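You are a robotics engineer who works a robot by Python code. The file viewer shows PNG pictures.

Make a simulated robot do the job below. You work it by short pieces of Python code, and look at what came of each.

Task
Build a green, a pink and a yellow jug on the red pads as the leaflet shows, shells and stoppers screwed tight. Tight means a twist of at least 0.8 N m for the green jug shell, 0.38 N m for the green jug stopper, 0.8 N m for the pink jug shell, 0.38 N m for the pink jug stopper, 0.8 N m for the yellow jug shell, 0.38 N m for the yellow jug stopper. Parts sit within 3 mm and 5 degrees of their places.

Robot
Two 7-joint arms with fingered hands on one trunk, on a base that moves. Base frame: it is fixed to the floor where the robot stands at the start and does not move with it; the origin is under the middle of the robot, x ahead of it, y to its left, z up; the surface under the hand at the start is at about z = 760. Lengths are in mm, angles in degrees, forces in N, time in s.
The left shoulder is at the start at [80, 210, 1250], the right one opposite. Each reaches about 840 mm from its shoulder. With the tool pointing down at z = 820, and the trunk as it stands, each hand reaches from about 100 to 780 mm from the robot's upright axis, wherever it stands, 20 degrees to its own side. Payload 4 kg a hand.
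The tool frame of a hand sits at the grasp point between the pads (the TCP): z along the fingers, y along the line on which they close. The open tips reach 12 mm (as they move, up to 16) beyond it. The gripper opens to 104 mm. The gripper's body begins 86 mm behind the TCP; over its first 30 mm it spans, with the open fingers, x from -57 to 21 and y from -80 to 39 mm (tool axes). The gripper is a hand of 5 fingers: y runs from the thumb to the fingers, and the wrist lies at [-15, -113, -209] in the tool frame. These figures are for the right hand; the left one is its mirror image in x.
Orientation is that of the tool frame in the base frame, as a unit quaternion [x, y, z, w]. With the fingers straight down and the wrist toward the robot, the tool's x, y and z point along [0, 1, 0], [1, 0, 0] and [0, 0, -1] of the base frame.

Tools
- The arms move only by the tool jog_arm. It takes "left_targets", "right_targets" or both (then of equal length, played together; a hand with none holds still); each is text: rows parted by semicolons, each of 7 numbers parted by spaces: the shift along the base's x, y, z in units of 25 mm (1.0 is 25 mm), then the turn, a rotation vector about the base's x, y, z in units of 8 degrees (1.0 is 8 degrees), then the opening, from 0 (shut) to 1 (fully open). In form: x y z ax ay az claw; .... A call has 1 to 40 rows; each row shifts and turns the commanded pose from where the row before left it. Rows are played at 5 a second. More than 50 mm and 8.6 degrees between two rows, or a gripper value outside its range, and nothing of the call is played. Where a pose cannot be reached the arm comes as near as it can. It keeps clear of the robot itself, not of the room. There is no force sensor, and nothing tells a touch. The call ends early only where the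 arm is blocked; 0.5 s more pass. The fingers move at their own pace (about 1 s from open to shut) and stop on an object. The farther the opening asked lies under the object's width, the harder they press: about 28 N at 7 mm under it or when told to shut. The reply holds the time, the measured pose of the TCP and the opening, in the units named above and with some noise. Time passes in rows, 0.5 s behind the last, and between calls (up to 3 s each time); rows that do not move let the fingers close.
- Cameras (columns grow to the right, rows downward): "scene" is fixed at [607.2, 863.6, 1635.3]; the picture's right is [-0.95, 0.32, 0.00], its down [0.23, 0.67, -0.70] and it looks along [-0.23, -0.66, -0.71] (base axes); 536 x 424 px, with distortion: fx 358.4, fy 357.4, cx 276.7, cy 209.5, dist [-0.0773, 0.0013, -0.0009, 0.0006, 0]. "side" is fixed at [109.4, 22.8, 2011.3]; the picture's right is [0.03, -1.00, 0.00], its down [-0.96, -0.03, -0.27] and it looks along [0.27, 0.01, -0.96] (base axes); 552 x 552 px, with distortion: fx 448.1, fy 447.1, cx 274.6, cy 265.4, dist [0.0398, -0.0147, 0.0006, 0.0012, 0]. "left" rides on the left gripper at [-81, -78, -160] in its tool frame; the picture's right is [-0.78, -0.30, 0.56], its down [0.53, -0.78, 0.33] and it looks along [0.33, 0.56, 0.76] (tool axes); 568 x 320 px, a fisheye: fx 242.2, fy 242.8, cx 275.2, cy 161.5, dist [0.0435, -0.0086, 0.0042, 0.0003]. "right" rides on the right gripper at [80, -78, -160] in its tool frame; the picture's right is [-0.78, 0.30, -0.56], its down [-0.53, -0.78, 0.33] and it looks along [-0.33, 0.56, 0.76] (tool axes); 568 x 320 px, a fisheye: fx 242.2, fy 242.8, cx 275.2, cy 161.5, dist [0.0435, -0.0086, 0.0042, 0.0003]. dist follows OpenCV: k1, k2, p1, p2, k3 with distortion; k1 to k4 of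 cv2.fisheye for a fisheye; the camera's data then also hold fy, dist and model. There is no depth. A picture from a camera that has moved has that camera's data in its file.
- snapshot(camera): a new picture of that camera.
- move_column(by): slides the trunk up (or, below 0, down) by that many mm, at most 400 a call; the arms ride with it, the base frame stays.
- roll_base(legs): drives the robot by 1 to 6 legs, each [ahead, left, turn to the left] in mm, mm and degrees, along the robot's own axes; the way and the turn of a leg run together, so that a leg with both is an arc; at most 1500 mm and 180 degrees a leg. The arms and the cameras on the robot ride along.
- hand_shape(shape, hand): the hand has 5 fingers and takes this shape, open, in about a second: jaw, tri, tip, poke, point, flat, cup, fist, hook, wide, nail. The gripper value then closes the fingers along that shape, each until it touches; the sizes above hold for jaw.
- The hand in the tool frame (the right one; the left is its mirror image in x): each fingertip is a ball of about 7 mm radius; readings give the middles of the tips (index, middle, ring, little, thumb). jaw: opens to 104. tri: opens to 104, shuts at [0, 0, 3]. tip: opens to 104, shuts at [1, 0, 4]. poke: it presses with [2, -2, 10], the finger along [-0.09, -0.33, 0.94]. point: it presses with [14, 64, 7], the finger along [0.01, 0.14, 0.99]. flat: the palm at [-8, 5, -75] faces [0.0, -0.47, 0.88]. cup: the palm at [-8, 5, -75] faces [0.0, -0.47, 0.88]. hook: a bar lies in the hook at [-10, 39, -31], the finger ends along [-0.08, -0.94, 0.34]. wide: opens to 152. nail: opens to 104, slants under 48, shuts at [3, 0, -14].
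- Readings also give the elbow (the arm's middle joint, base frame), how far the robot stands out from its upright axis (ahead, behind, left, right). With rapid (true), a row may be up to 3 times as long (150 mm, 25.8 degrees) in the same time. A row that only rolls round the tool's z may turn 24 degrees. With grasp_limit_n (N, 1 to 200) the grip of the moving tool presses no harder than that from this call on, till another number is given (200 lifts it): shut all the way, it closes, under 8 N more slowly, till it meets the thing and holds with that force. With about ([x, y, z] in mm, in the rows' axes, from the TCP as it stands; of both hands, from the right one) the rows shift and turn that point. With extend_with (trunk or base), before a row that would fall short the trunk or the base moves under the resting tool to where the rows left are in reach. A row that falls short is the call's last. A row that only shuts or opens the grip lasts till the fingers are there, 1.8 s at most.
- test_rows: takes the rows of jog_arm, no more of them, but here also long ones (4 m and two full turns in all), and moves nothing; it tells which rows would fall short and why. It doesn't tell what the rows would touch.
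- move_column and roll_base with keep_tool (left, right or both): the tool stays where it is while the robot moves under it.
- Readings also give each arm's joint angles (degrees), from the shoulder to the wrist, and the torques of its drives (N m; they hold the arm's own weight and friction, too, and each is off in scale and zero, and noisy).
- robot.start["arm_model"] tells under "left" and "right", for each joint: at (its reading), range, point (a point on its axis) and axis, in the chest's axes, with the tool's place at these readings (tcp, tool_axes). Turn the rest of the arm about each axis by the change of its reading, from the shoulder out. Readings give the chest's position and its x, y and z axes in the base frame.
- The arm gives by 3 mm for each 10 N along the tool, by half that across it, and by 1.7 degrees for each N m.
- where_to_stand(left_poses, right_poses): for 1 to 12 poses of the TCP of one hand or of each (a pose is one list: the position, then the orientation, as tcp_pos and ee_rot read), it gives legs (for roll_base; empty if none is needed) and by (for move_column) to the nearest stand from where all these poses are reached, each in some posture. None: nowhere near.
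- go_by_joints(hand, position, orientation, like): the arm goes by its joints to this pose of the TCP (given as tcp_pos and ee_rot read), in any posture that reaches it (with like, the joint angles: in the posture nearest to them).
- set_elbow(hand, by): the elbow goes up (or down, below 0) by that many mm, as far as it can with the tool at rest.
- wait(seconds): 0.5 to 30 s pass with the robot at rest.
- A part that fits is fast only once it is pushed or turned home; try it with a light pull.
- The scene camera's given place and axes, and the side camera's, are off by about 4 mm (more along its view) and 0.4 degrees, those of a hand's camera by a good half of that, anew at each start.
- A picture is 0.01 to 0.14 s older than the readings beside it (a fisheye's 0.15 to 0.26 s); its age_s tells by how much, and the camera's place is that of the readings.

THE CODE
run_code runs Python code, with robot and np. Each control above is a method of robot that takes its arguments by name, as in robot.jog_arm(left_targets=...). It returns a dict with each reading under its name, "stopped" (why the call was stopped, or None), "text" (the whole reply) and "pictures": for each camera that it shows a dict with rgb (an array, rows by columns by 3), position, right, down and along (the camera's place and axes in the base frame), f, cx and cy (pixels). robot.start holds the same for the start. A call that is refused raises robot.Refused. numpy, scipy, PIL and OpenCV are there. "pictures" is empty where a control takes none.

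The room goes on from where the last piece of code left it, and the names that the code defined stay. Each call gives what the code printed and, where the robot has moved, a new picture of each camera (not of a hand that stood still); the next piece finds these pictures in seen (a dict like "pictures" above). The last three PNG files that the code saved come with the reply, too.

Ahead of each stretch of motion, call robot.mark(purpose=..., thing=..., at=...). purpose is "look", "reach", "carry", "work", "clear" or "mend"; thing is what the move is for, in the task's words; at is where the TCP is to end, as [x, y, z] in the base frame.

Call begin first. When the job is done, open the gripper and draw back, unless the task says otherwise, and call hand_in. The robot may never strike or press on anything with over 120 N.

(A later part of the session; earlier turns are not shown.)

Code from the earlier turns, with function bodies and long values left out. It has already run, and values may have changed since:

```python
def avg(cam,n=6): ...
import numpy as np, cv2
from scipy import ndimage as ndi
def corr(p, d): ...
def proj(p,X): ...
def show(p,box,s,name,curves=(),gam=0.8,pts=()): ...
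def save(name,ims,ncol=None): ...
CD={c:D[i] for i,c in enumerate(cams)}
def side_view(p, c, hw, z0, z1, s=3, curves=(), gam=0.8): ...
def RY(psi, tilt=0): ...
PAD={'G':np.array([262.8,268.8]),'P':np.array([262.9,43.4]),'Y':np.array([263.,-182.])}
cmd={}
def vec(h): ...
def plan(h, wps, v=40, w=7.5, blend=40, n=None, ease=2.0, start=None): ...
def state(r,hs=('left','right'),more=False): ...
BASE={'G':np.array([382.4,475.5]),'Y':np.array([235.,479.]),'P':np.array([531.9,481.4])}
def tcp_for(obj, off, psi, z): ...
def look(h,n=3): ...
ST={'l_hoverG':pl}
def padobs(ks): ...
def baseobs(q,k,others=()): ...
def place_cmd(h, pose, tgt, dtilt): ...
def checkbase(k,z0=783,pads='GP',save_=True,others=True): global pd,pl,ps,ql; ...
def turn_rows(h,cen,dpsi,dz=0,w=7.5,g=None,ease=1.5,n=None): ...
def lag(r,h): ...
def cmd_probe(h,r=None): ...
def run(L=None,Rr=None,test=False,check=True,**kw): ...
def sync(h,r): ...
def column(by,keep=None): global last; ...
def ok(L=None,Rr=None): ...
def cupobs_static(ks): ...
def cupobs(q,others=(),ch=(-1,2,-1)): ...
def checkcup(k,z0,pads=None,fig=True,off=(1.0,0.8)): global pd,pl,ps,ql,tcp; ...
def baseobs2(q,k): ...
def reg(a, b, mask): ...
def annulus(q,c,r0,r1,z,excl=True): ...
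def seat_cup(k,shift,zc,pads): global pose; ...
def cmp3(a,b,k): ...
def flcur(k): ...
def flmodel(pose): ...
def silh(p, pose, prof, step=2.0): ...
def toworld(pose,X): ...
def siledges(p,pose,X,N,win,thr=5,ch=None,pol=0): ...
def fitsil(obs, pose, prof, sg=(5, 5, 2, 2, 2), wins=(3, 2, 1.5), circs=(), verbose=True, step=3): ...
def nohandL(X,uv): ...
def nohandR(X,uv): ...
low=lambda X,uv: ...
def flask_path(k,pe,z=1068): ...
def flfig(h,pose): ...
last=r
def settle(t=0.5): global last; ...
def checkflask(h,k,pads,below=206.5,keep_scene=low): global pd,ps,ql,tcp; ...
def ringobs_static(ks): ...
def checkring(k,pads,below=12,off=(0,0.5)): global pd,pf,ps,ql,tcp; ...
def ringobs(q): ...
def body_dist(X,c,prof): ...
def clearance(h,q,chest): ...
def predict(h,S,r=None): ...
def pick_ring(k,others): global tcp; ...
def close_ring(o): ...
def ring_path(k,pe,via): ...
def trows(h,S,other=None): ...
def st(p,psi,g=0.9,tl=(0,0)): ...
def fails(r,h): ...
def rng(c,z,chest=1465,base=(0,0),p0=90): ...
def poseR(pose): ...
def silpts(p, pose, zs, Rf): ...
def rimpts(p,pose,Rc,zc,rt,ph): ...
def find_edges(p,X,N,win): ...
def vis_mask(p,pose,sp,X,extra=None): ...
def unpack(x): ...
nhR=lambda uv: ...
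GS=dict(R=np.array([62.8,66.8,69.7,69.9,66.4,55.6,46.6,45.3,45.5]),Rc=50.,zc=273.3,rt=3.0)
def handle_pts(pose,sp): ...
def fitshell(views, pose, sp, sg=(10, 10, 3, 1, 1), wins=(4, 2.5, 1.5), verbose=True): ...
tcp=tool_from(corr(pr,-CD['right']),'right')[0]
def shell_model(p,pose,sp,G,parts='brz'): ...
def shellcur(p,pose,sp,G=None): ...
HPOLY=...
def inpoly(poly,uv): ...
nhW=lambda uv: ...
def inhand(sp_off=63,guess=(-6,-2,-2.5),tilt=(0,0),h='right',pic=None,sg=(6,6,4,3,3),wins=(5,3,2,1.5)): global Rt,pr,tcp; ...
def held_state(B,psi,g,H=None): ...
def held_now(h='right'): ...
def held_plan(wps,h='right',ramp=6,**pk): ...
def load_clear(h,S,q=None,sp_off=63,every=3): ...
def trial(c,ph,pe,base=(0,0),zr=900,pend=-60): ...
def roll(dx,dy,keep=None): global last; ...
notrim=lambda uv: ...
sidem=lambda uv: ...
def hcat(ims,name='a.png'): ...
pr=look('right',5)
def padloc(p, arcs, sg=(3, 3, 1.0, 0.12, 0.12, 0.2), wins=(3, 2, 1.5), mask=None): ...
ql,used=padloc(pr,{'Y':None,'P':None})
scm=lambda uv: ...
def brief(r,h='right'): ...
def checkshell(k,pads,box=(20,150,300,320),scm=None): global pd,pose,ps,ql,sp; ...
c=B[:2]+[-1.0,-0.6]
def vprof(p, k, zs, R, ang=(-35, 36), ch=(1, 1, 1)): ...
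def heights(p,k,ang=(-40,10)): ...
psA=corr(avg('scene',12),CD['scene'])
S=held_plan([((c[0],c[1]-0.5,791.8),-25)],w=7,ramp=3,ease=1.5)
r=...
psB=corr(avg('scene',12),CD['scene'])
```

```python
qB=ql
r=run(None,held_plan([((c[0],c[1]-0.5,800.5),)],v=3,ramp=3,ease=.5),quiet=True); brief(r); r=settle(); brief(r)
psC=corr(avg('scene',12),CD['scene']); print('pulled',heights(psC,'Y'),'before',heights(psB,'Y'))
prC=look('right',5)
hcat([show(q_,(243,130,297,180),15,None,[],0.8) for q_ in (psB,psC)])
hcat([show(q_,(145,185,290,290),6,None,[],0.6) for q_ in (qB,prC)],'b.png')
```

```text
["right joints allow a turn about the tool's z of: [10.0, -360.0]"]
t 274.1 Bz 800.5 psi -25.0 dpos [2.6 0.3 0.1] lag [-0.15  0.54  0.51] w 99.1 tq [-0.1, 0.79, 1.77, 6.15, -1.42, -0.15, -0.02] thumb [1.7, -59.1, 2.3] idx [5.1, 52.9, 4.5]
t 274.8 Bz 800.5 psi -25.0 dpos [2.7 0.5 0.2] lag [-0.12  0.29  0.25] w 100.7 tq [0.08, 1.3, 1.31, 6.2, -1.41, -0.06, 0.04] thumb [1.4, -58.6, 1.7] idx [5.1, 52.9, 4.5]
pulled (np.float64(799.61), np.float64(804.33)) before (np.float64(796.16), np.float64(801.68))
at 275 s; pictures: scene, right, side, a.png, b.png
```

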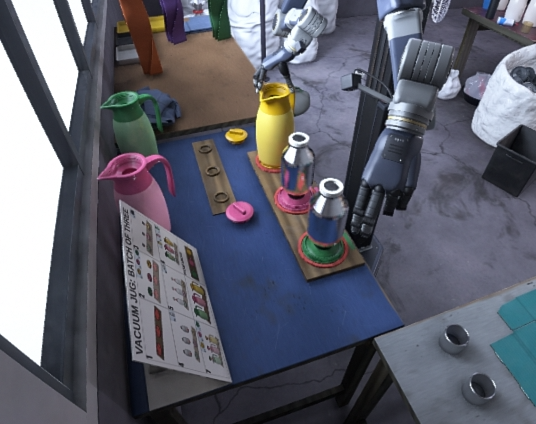

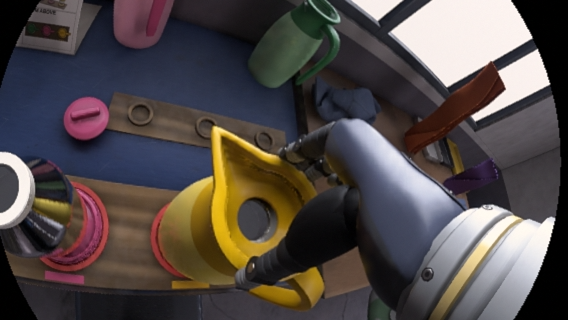

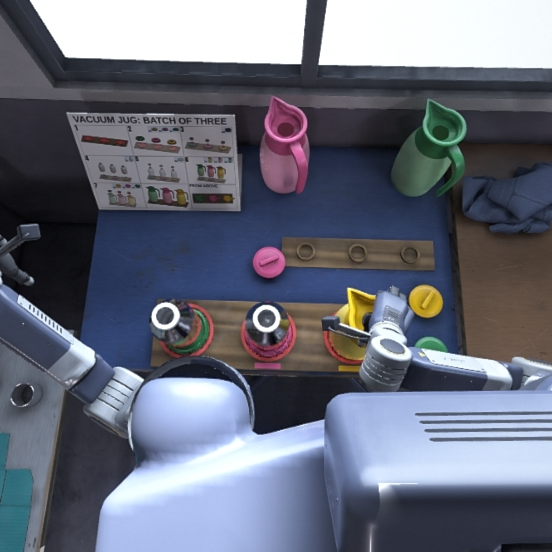

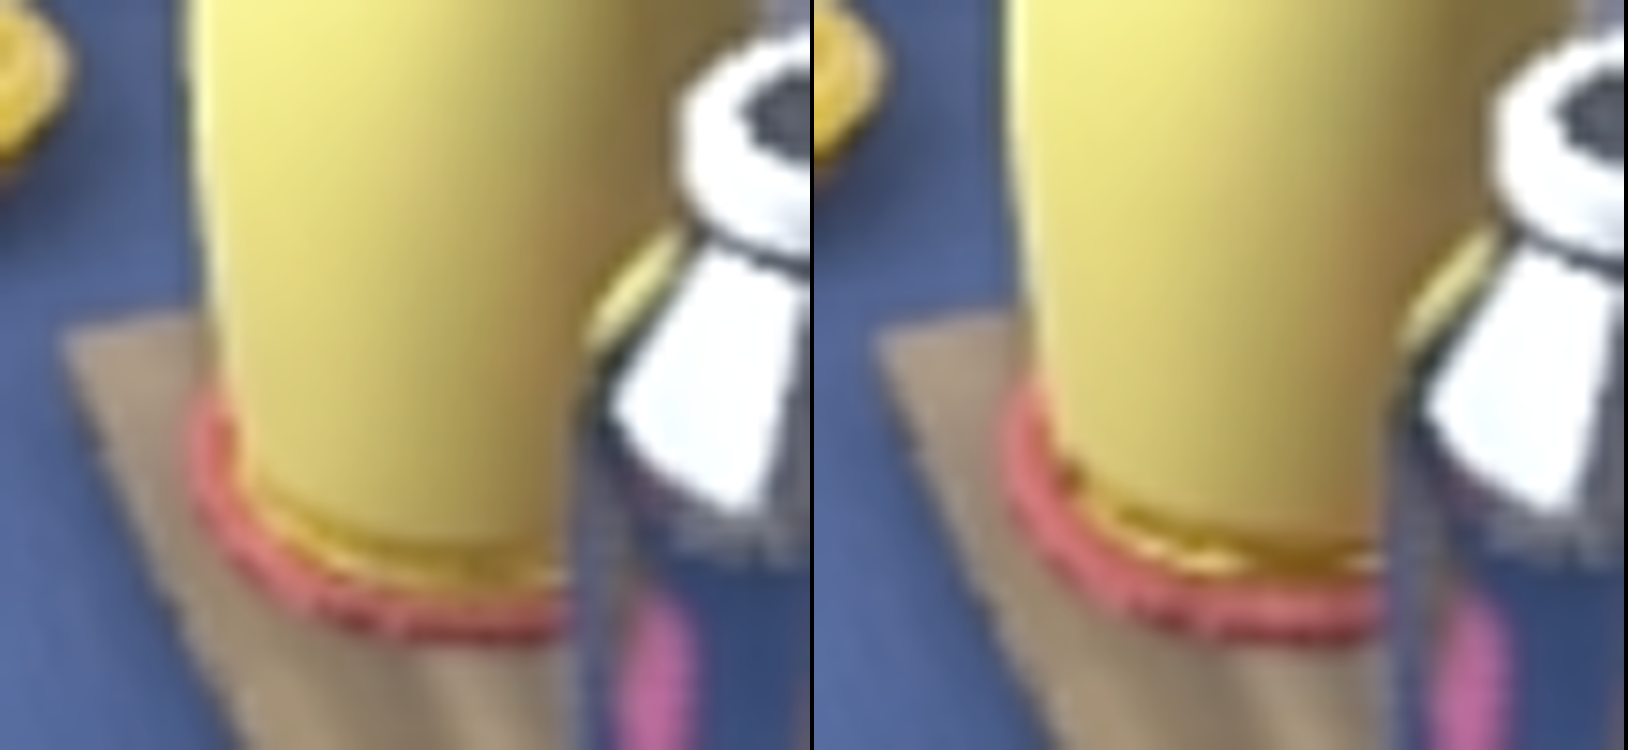

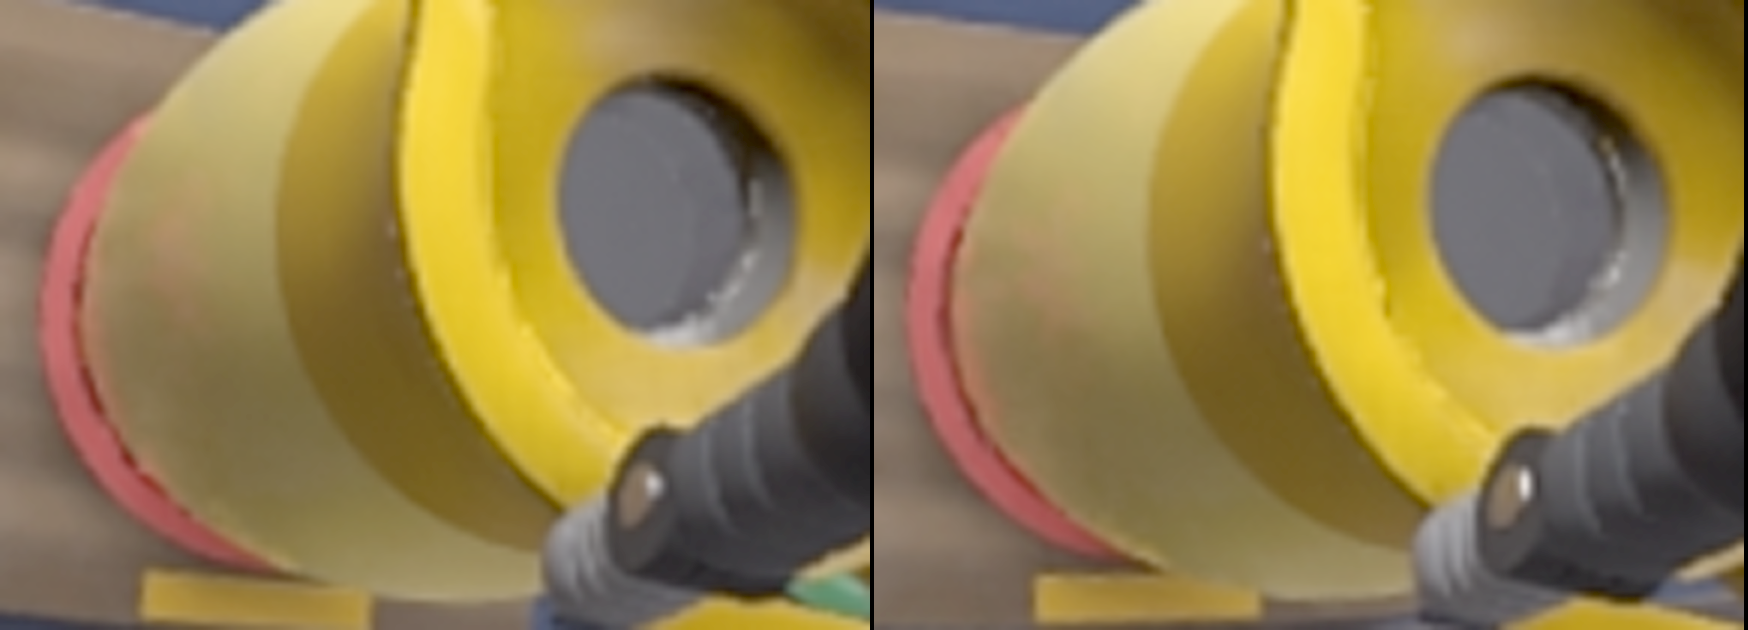

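```python
def roll_rows(s,psi,step=22):
    n=int(np.ceil(abs(psi-s[3])/step+1)); t=np.arange(n)+.5; sp_=np.minimum(1,np.minimum(t,n-t)/1.0); u=np.cumsum(sp_)/sp_.sum()
    S=np.repeat(s[None],n,0); S[:,3]=s[3]+(psi-s[3])*u; return S
GO=np.array([-5.5,-2.0])
def regrip_rows(s,cen,psi,ztcp,d,gopen=0.86,up=17):
    t=tcp_for(cen,GO,psi,ztcp)-d
    s1=s.copy(); s1[4]=gopen
    A=plan('right',[((s[0],s[1],t[2]+up*.7),),((t[0],t[1],t[2]+up),None,None,(0,0))],v=10,blend=4,ease=.5,start=s1)
    Bq=roll_rows(A[-1],psi)
    C=plan('right',[(t,None,gopen-.04)],v=9,ease=.5,start=Bq[-1])
    return np.r_[[s1],A,Bq,C]
Sd=held_plan([((c[0],c[1]-0.5,795.3),)],v=3,ramp=3,ease=.5)
RG=regrip_rows(Sd[-1],(262.6,-181.0),303,1067.3,np.array([2.0,0,1.5]))
SS=np.r_[Sd,RG]; print(len(SS),fails(trows('right',SS),'right')); print(SS.round(1))
```

```text
25 ([], '')
[[ 264.6 -177.4 1073.3  -25.     0.6    1.6   -0.2]
 [ 264.6 -177.4 1071.6  -25.     0.6    1.6   -0.2]
 [ 264.6 -177.4 1069.9  -25.     0.6    1.6   -0.2]
 [ 264.6 -177.4 1069.9  -25.     0.9    1.6   -0.2]
 [ 264.7 -177.6 1076.6  -25.     0.9    1.4   -0.2]
 [ 266.3 -179.7 1082.8  -25.     0.9    0.     0. ]
 [ 266.3 -179.7 1082.8  -14.1    0.9    0.     0. ]
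 [ 266.3 -179.7 1082.8    7.8    0.9    0.     0. ]
 [ 266.3 -179.7 1082.8   29.7    0.9    0.     0. ]
 [ 266.3 -179.7 1082.8   51.5    0.9    0.     0. ]
 [ 266.3 -179.7 1082.8   73.4    0.9    0.     0. ]
 [ 266.3 -179.7 1082.8   95.3    0.9    0.     0. ]
 [ 266.3 -179.7 1082.8  117.1    0.9    0.     0. ]
 [ 266.3 -179.7 1082.8  139.     0.9    0.     0. ]
 [ 266.3 -179.7 1082.8  160.9    0.9    0.     0. ]
 [ 266.3 -179.7 1082.8  182.7    0.9    0.     0. ]
 [ 266.3 -179.7 1082.8  204.6    0.9    0.     0. ]
 [ 266.3 -179.7 1082.8  226.5    0.9    0.     0. ]
 [ 266.3 -179.7 1082.8  248.3    0.9    0.     0. ]
 [ 266.3 -179.7 1082.8  270.2    0.9    0.     0. ]
 [ 266.3 -179.7 1082.8  292.1    0.9    0.     0. ]
 [ 266.3 -179.7 1082.8  303.     0.9    0.     0. ]
 [ 266.3 -179.7 1077.1  303.     0.8    0.     0. ]
 [ 266.3 -179.7 1071.5  303.     0.8    0.     0. ]
 [ 266.3 -179.7 1065.8  303.     0.8    0.     0. ]]
at 275 s; pictures: scene, side
```

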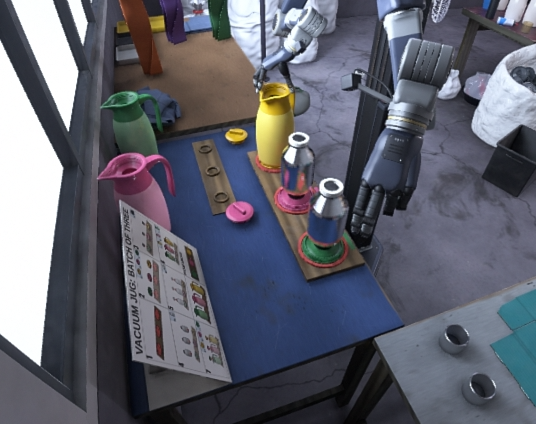

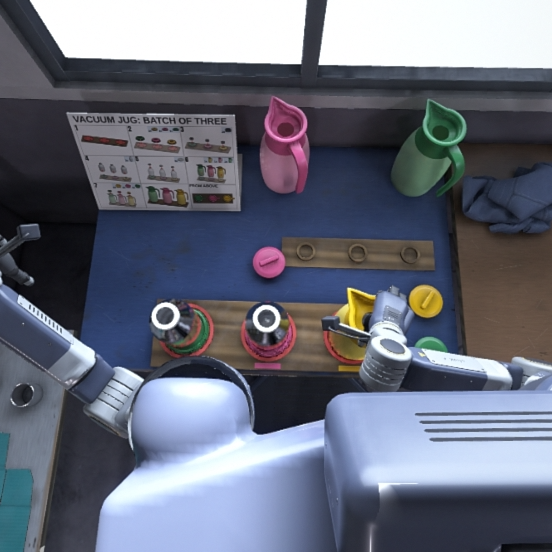

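```python
def roll_rows(s,psi,step=18):
    n=int(np.ceil(abs(psi-s[3])/step+1)); t=np.arange(n)+.5; sp_=np.minimum(1,np.minimum(t,n-t)/1.0); u=np.cumsum(sp_)/sp_.sum()
    S=np.repeat(s[None],n,0); S[:,3]=s[3]+(psi-s[3])*u; return S
def regrip_rows(s,cen,psi,ztcp,d,gopen=0.86,up=25):
    t=tcp_for(cen,GO,psi,ztcp)-d
    s1=s.copy(); s1[4]=gopen
    A=plan('right',[((s[0],s[1],t[2]+up*.6),),((t[0],t[1],t[2]+up),None,None,(0,0))],v=11,blend=4,ease=.5,start=s1)
    Bq=roll_rows(A[-1],psi)
    C=plan('right',[(t,None,gopen-.04)],v=10,ease=.8,start=Bq[-1])
    return np.r_[[s1],A,Bq,C]
SS=np.r_[Sd,regrip_rows(Sd[-1],(262.6,-181.0),303,1067.3,np.array([2.0,0,1.5]))]
r=run(None,SS,more=True); settle()
SPO=95
HPOLY0=HPOLY.copy()
pose,t_,b_,a_=inhand(sp_off=SPO,guess=(-5.5,-2,-2.5),tilt=(0,0),sg=(6,6,3,1,1))
hcat([show(pr,(130,110,370,320),5,None,shellcur(pr,pose,303+SPO),0.8)])
```

```text
["right joints allow a turn about the tool's z of: [200.0, -60.0]"]
right t 283.2 pos [ 269.5 -179.8 1068.5] cmd [ 266.3  -179.68 1065.8 ] dpos [ 3.2  -0.12  2.7 ] psi 303.0 drot [-0.24  0.41  0.1 ] w 123.8 elb [373.0, -244.4, 1465.6]
   tips [[5.9, 62.9, -0.9], [-11.0, 64.4, -0.6], [-27.2, 70.3, -5.7], [-43.5, 67.9, -25.9], [1.3, -55.8, 1.0]] 
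   q [-15.6, 88.0, -134.9, 110.9, -104.2, 86.0, 9.3] tq [0.24, 10.24, 1.59, 2.23, 0.51, 1.12, 0.04] chest [3.2, -99.2, 1461.8]
shell [ 259.84 -181.27  799.28   -0.73   -0.5 ] sd [0.21 0.24 0.36 0.08 0.06] n [110] med 0.53
rim in tool [-8.46 -7.38 -5.68] bottom in tool [ -6.31  -3.14 267.58]
at 284 s; pictures: scene, right, side, a.png
```

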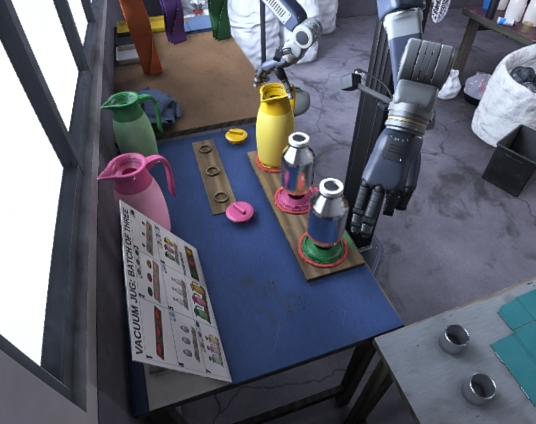

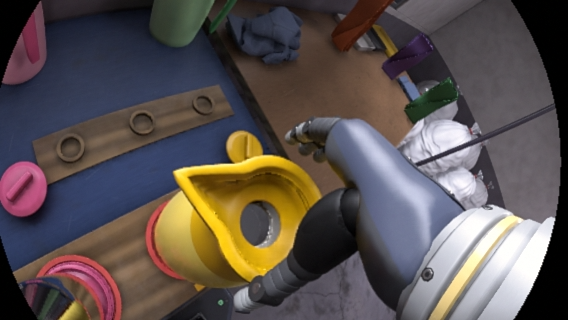

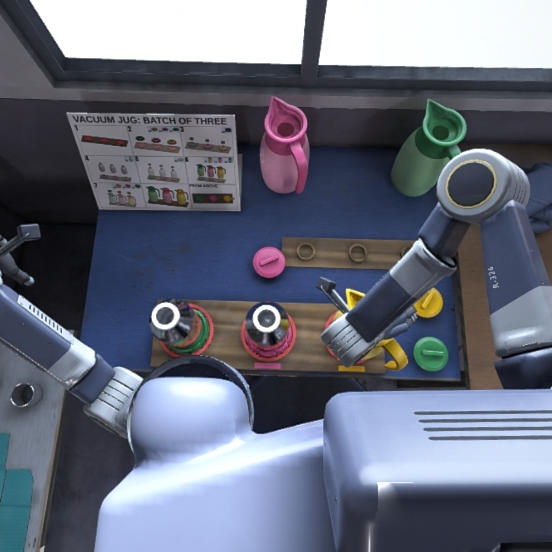

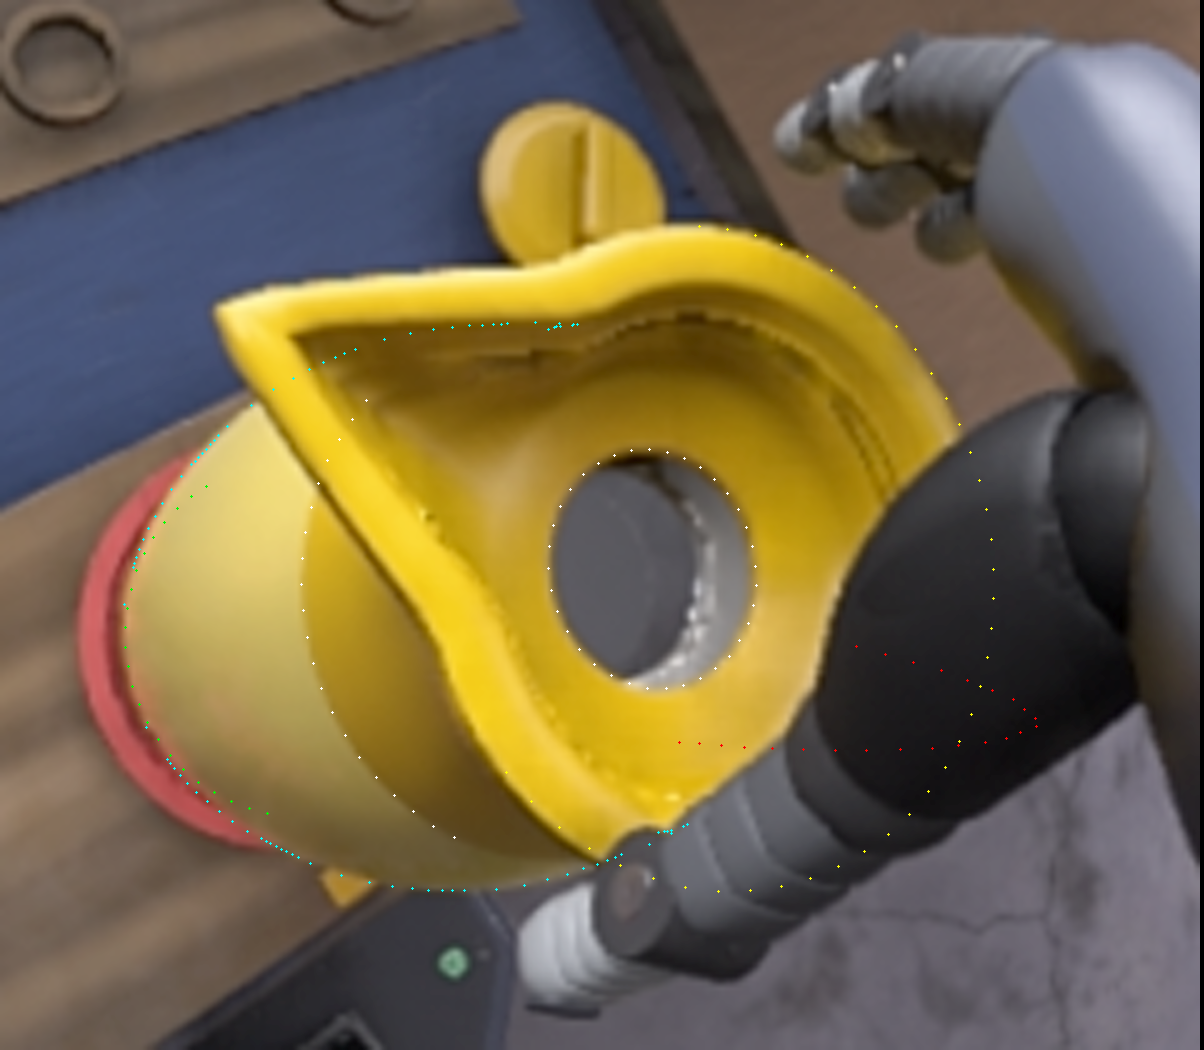

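```python
state(last,['right'],more=True)
psD=corr(avg('scene',12),CD['scene']); print('now',heights(psD,'Y'),'pulled',heights(psC,'Y'),'before',heights(psB,'Y'))
hcat([show(q_,(243,75,305,180),9,None,shellcur(q_,np.r_[262.6,-181,796.5,0,0],38)[:2],0.8) for q_ in (psB,psC,psD)])
p_=look('right',5); ql,used=padloc(p_,{'Y':None,'P':None}); pose,t_,b_,a_=inhand(sp_off=SPO,guess=(-8,-6,-3),tilt=(0,0),pic=ql,sg=(6,6,3,1,1)); print(tcp-cmd['right']['p'])
```

```text
right t 283.9 pos [ 268.7 -179.4 1067.3] cmd [ 266.3  -179.68 1065.8 ] dpos [2.4  0.28 1.5 ] psi 303.0 drot [-0.32  0.26  0.1 ] w 123.9 elb [375.4, -241.4, 1461.6]
   tips [[6.6, 68.8, -2.6], [-10.9, 69.1, -1.7], [-26.7, 70.0, -5.4], [-43.1, 64.2, -25.2], [1.3, -70.0, -3.6]] 
   q [-15.7, 87.9, -135.0, 110.9, -104.1, 86.1, 9.5] tq [-0.13, 10.69, 2.14, 2.02, 0.26, 0.86, -0.03] chest [3.2, -99.2, 1461.7]
now (np.float64(798.4), np.float64(804.23)) pulled (np.float64(799.61), np.float64(804.33)) before (np.float64(796.16), np.float64(801.68))
padloc [-2.61  1.02  6.15  0.   -0.01  0.1 ] n [34, 42] med 0.64
shell [ 260.72 -183.02  792.7    -0.71   -0.57] sd [0.21 0.24 0.36 0.08 0.06] n [110] med 0.52
rim in tool [-8.48 -7.36 -5.64] bottom in tool [ -6.3   -3.16 267.62]
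[ 2.81 -1.55 -5.52]
at 284 s; pictures: a.png
```

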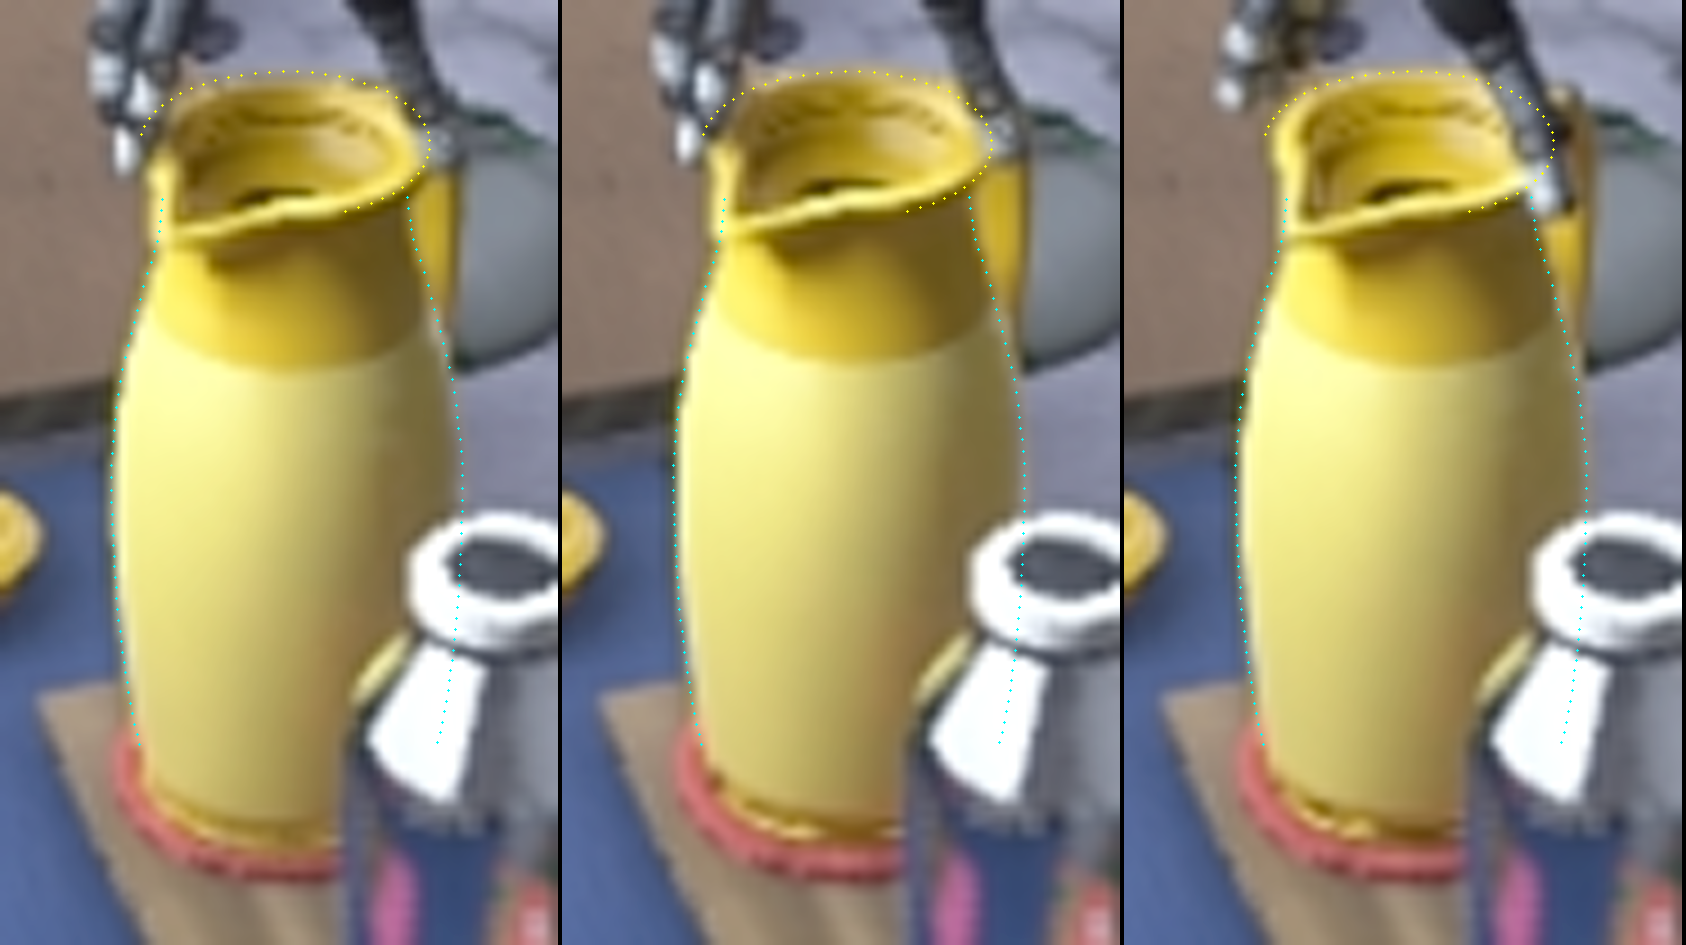

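```python
p=cmd['right']['p'].copy(); t=p+RY(303)@np.array([-3.8,-4.6,-1.5])
s=vec('right'); s[:3]=t; s[4]=0.76; s2=s.copy(); s2[4]=0.55
r=run(None,np.array([s,s2]),more=True); settle(); brief(last)
HELD=dict(bot=np.array([-5.5,-2,270.]),a=np.array([0,0,-1.]))
o=checkshell('Y','YP',box=(100,120,330,320))
```

```text
["right joints allow a turn about the tool's z of: [200.0, -60.0]"]
right t 285.4 pos [ 263.4 -178.  1070.4] cmd [ 260.61 -177.89 1067.3 ] dpos [ 2.79 -0.11  3.1 ] psi 303.0 drot [-0.25  0.04 -0.01] w 100.8 elb [375.3, -239.2, 1463.7]
   tips [[6.8, 58.7, 3.4], [-10.8, 53.8, 5.0], [-26.7, 51.9, 0.6], [-43.5, 50.8, -16.8], [-0.2, -58.6, 1.9]] 
   q [-16.4, 88.0, -134.3, 111.5, -103.6, 86.9, 10.5] tq [-0.41, 8.66, 1.7, 1.92, 0.47, 0.06, -0.08] chest [2.9, -98.8, 1461.8]
t 285.9 Bz 793.0 psi 303.0 dpos [ 2.9 -0.5  3.1] lag [-0.58 -0.05  0.1 ] w 100.8 tq [-0.56, 8.16, 1.85, 1.62, 0.38, 0.04, -0.09] thumb [0.1, -59.8, 2.1] idx [6.6, 57.2, 3.0]
padloc [-3.    2.34  3.21 -0.03  0.02  0.25] n [35, 42] med 0.74
shell [ 260.56 -181.96  794.73   -0.11   -0.2 ] sd [0.24 0.29 0.34 0.08 0.07] n [113] med 0.57
rim in tool [-4.66  0.27 -1.85] bottom in tool [ -3.68  -1.29 271.44]
bottom rel pad [-1.7 -0.7] z by arm 799.7 tilt [-0.11 -0.2 ] | tcp d [ 2.8 -0.8 -1.1]
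at 286 s; pictures: scene, right, side, a.png, b.png
```

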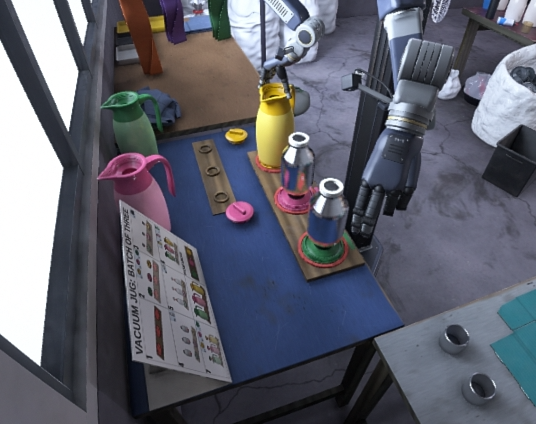

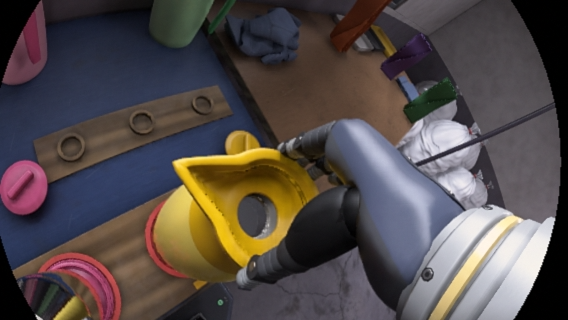

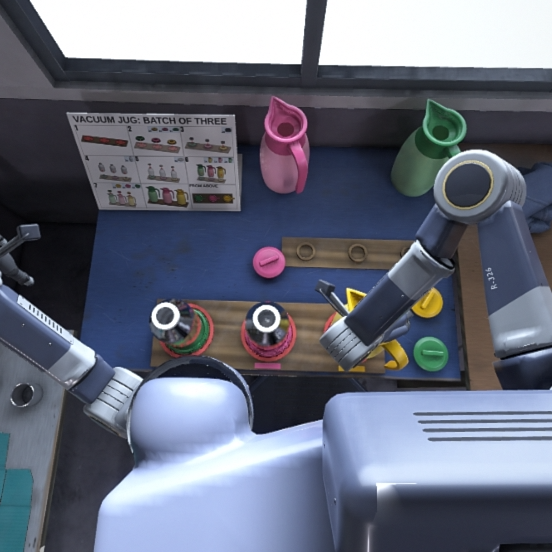

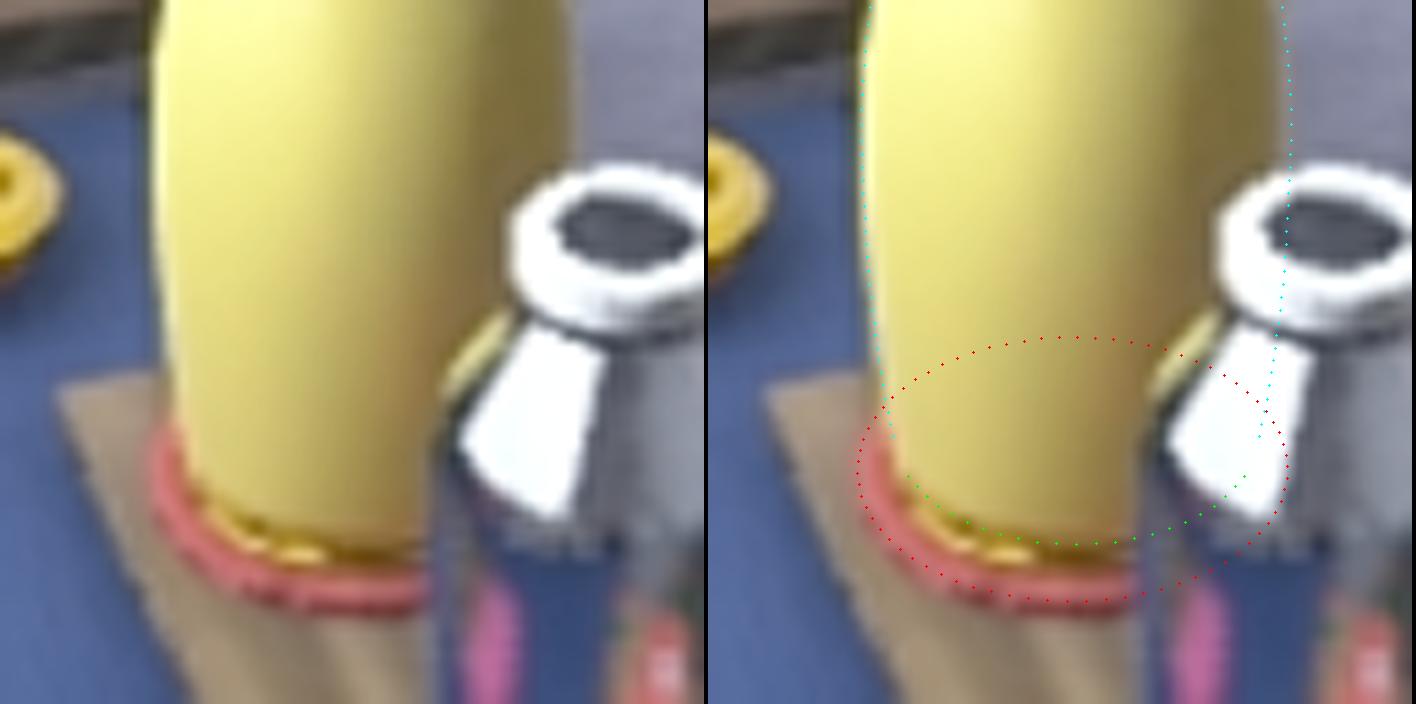

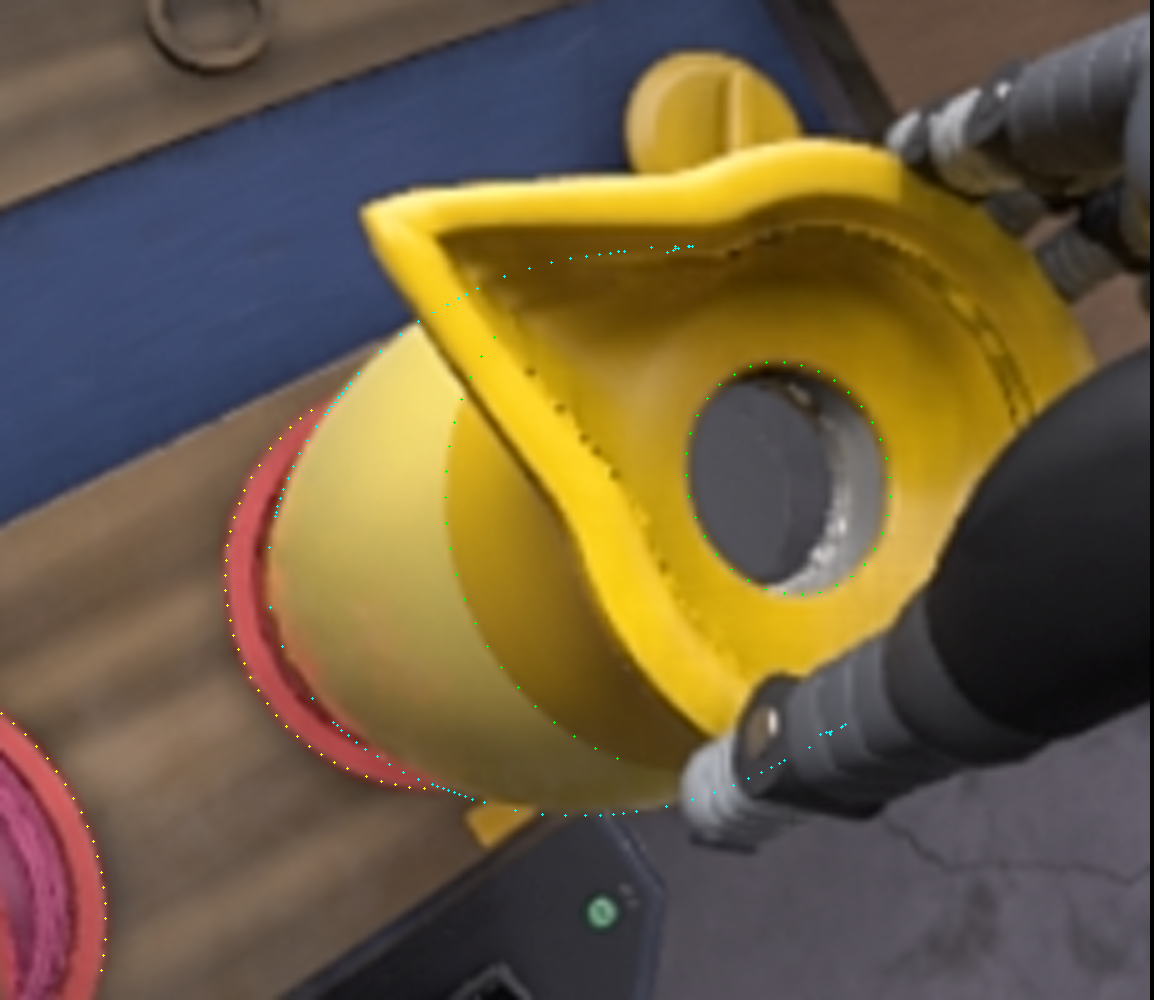

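```python
top=np.array([-4.9,-0.3,-1.9]); bot=np.array([-4.3,-1.0,271.4]); HELD=dict(bot=bot,a=(top-bot)/np.linalg.norm(top-bot))
B=held_now(); print(B); c=B[:2]+[1.8,0.7]
robot.mark(purpose='mend',thing='yellow jug base',at=[262.,-181.,1067.])
r=run(None,held_plan([((c[0],c[1],B[2]-2.5),307)],v=1.5,w=1.5,ramp=3,ease=.5),quiet=True); brief(r)
psE=corr(avg('scene',10),CD['scene']); print('now',heights(psE,'Y'),'before pull',heights(psB,'Y'))
hcat([show(q_,(243,130,297,180),10,None,[],0.8) for q_ in (psB,psD,psE)])
```

```text
[ 256.46 -179.4   795.9 ]
["right joints allow a turn about the tool's z of: [200.0, -60.0]"]
t 286.9 Bz 793.4 psi 307.0 dpos [2.9 0.9 6.3] lag [-0.68 -0.3   0.09] w 100.8 tq [-0.06, 8.36, 2.03, 0.58, -0.56, -0.85, -0.17] thumb [0.1, -59.8, 2.1] idx [5.8, 57.2, 2.8]
now (np.float64(797.46), np.float64(803.43)) before pull (np.float64(796.16), np.float64(801.68))
at 287 s; pictures: scene, right, side, a.png
```

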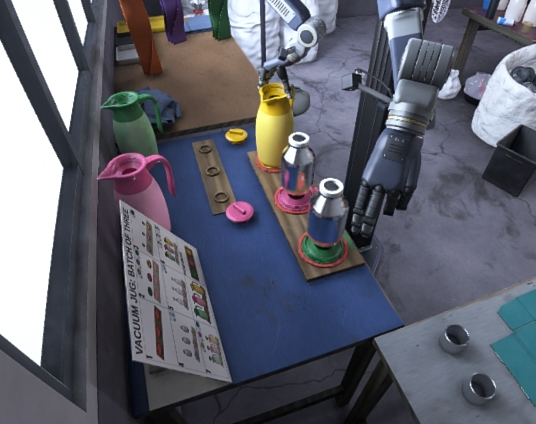

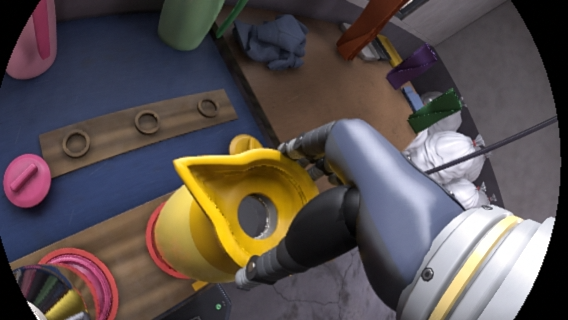

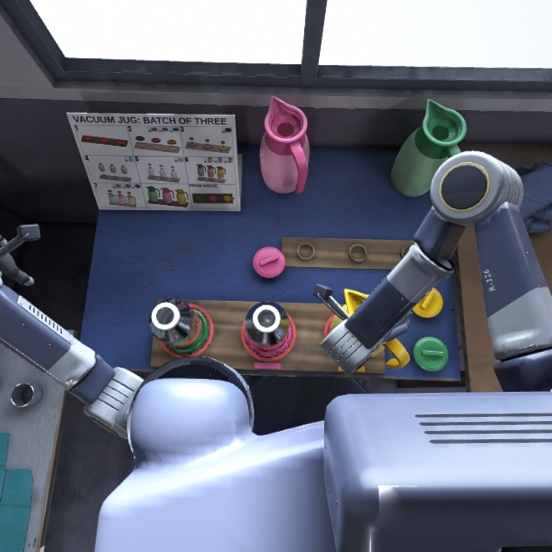

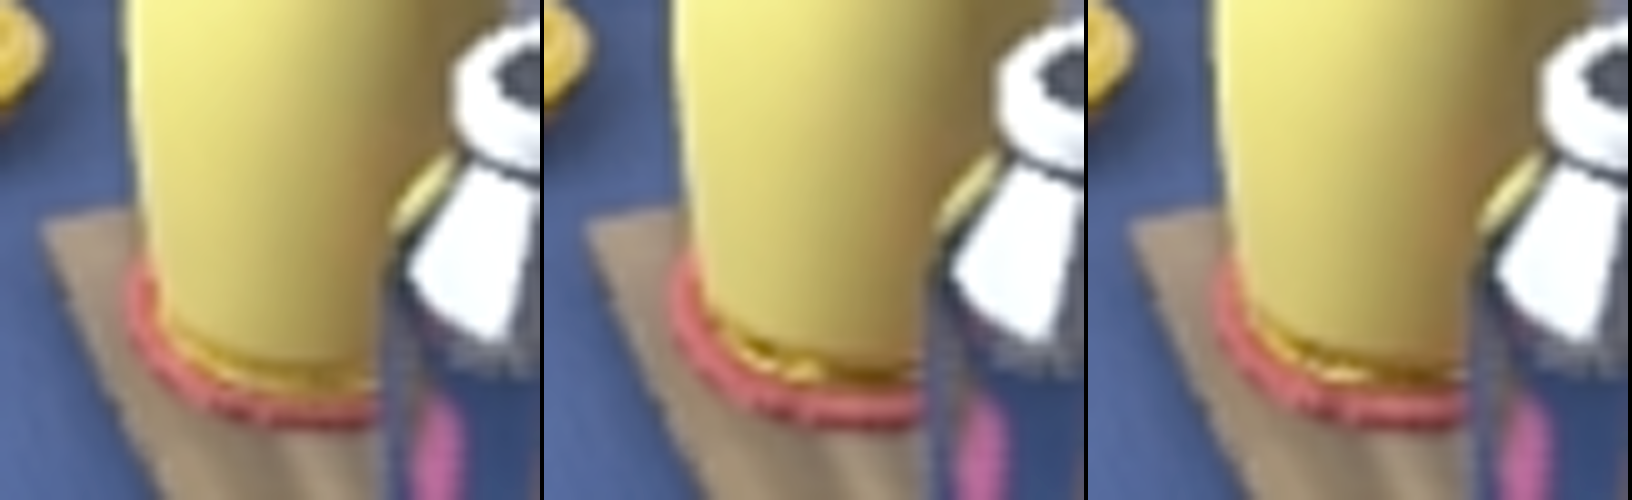

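```python
zs=np.arange(766,815,.5)
img=np.full((900,1400,3),30,np.uint8); cols=[(255,255,255),(0,255,0),(255,80,80),(80,160,255),(255,255,0)]
for j,q_ in enumerate((psA,psB,psC,psD,psE)):
    v=vprof(q_,'Y',zs,63.8,(-25,15))
    for ch,y0 in ((1,0),(2,450)):
        P_=np.c_[(zs-766)*28,y0+440-v[:,ch]*(2 if ch==1 else 3)].astype(np.int32); cv2.polylines(img,[P_],False,cols[j],1,cv2.LINE_AA)
for z in range(770,815,5): cv2.line(img,((z-766)*28,0),((z-766)*28,900),(70,70,70)); cv2.putText(img,str(z),((z-766)*28,895),0,.6,(255,255,255))
save('a.png',[img])
# the other two bases for comparison
hcat([side_view(psE,PAD[k],85,775,830,3.4,[],0.8) for k in 'YPG'],'b.png')
```

```text
at 287 s; pictures: a.png, b.png
```

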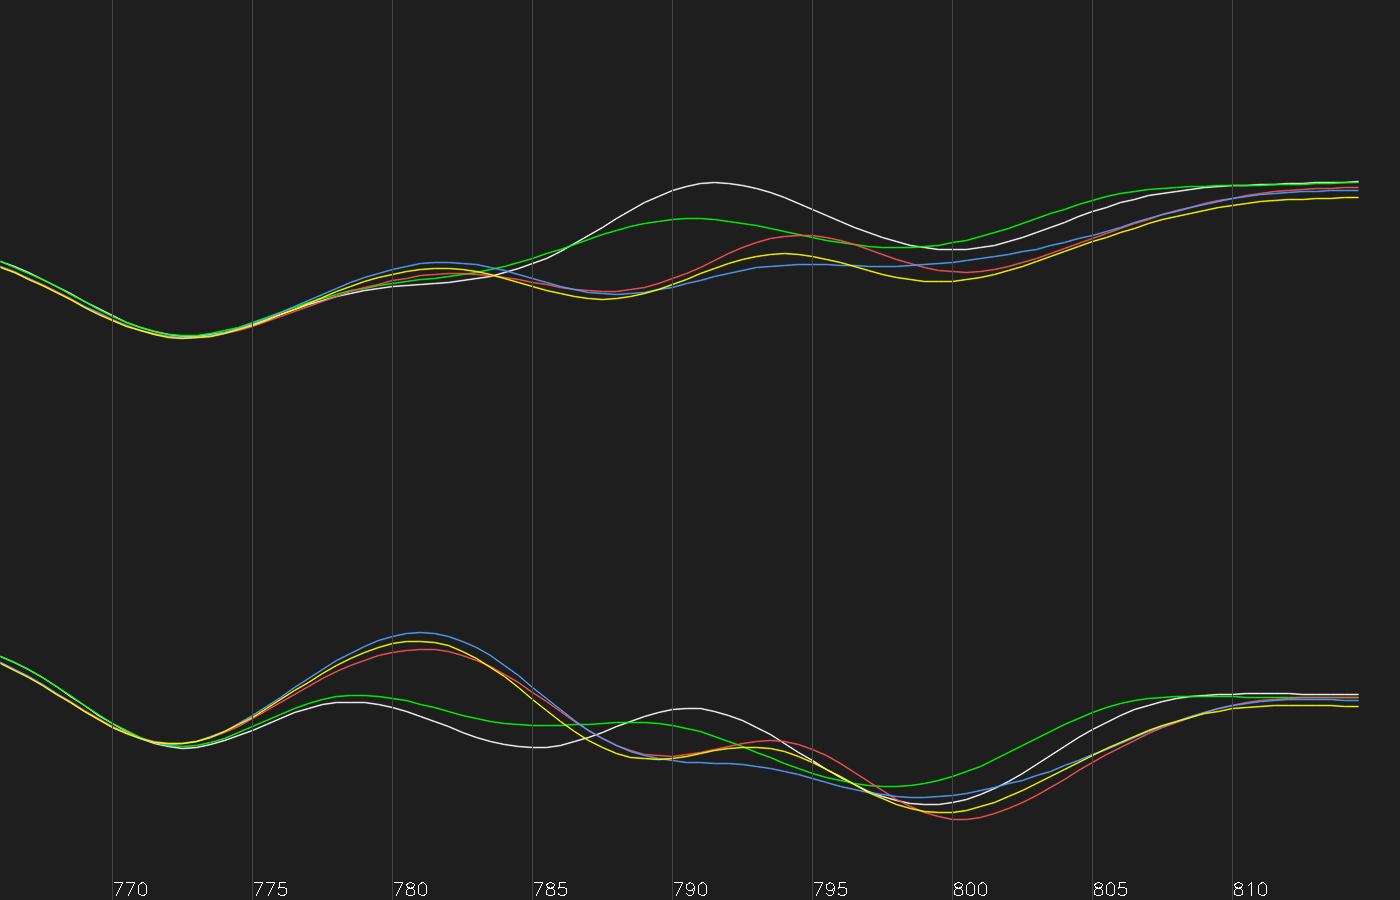

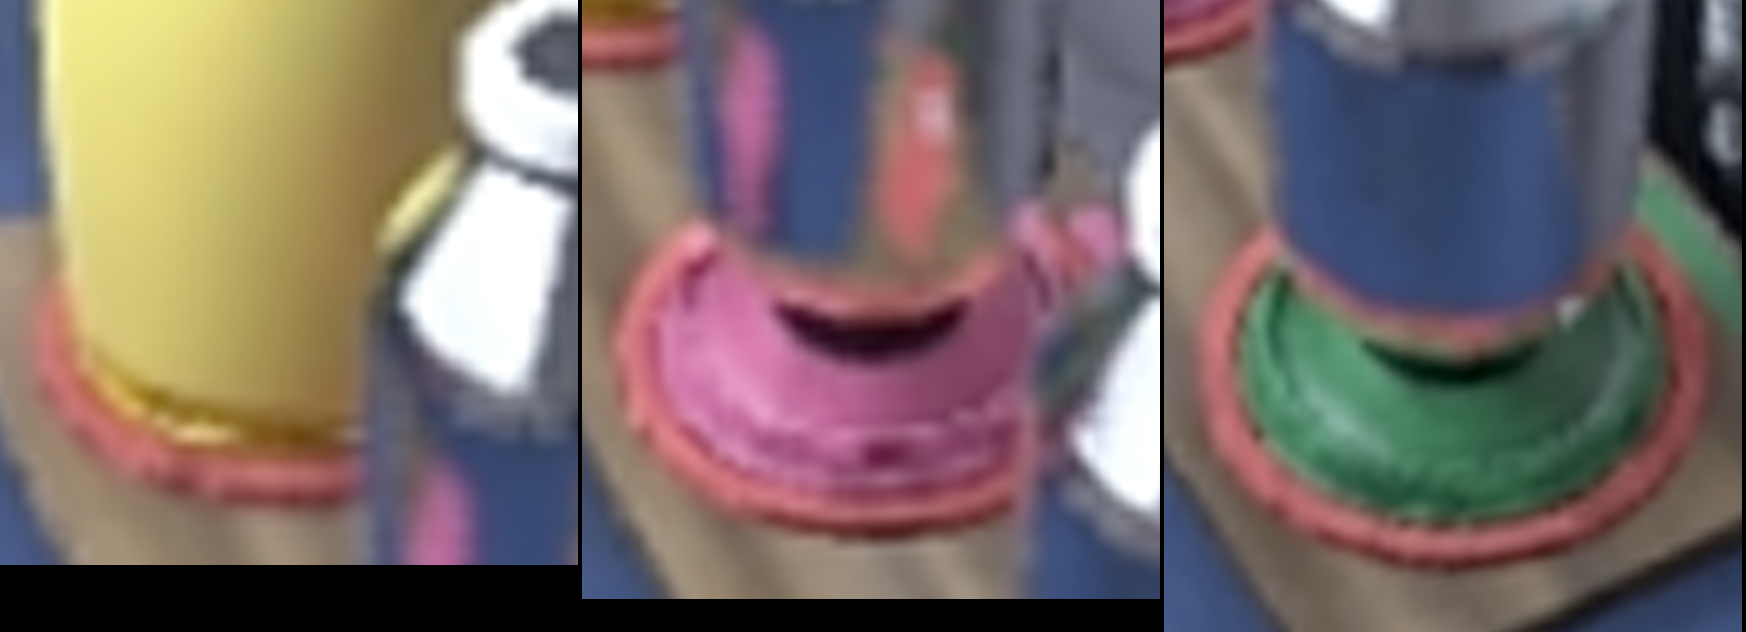

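```python
for k in ST: print(k,np.round(ST[k]['position']),np.round(ST[k]['along'],2))
print(BASE)
ims=[]
for k,c_,z0 in (('l_b2',PAD['G'],782),('l_b3',PAD['G'],782),('l_b3',PAD['P'],782),('l_hb1',PAD['G'],782),('l_preY',PAD['G'],782),('l_precup',PAD['G'],782)):
    ims.append(cv2.resize(side_view(ST[k],c_,80,z0,z0+30,3.6,[],0.6),(576,560)))
save('a.png',ims,3)
```

```text
l_hoverG [161. 325. 977.] [ 0.46 -0.44 -0.77]
l_placeG [165. 333. 958.] [ 0.45 -0.47 -0.76]
l_place2 [164. 332. 957.] [ 0.45 -0.47 -0.76]
l_preP [421. 510. 933.] [ 0.56 -0.31 -0.77]
l_gripP [421. 510. 936.] [ 0.56 -0.31 -0.77]
l_preY [125. 506. 932.] [ 0.56 -0.31 -0.77]
l_hb1 [293. 360. 976.] [ 0.53 -0.36 -0.77]
scene2 [ 608.  862. 1633.] [-0.22 -0.66 -0.72]
side2 [ 108.   21. 2012.] [ 0.27  0.01 -0.96]
l_precup [292. 360. 931.] [ 0.54 -0.35 -0.77]
l_gripcup [291. 360. 930.] [ 0.54 -0.36 -0.76]
l_cuppress [156. 307. 974.] [ 0.54 -0.36 -0.77]
l_b2 [380. 332. 933.] [ 0.18 -0.61 -0.77]
l_b3 [368. 206. 934.] [ 0.5  -0.4  -0.77]
l_hf1 [ 398.  -17. 1170.] [ 0.53 -0.36 -0.77]
scene3 [ 608.  862. 1633.] [-0.22 -0.66 -0.72]
side3 [ 108.   21. 2012.] [ 0.27  0.01 -0.96]
l_prefl [ 398.  -21. 1133.] [ 0.53 -0.36 -0.77]
l_gripfl [ 398.  -20. 1133.] [ 0.53 -0.36 -0.77]
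l_hw1 [ 401.  308. 1061.] [ 0.64  0.01 -0.77]
{'G': array([382.4, 475.5]), 'Y': array([235., 479.]), 'P': array([531.9, 481.4])}
at 287 s; pictures: a.png
```

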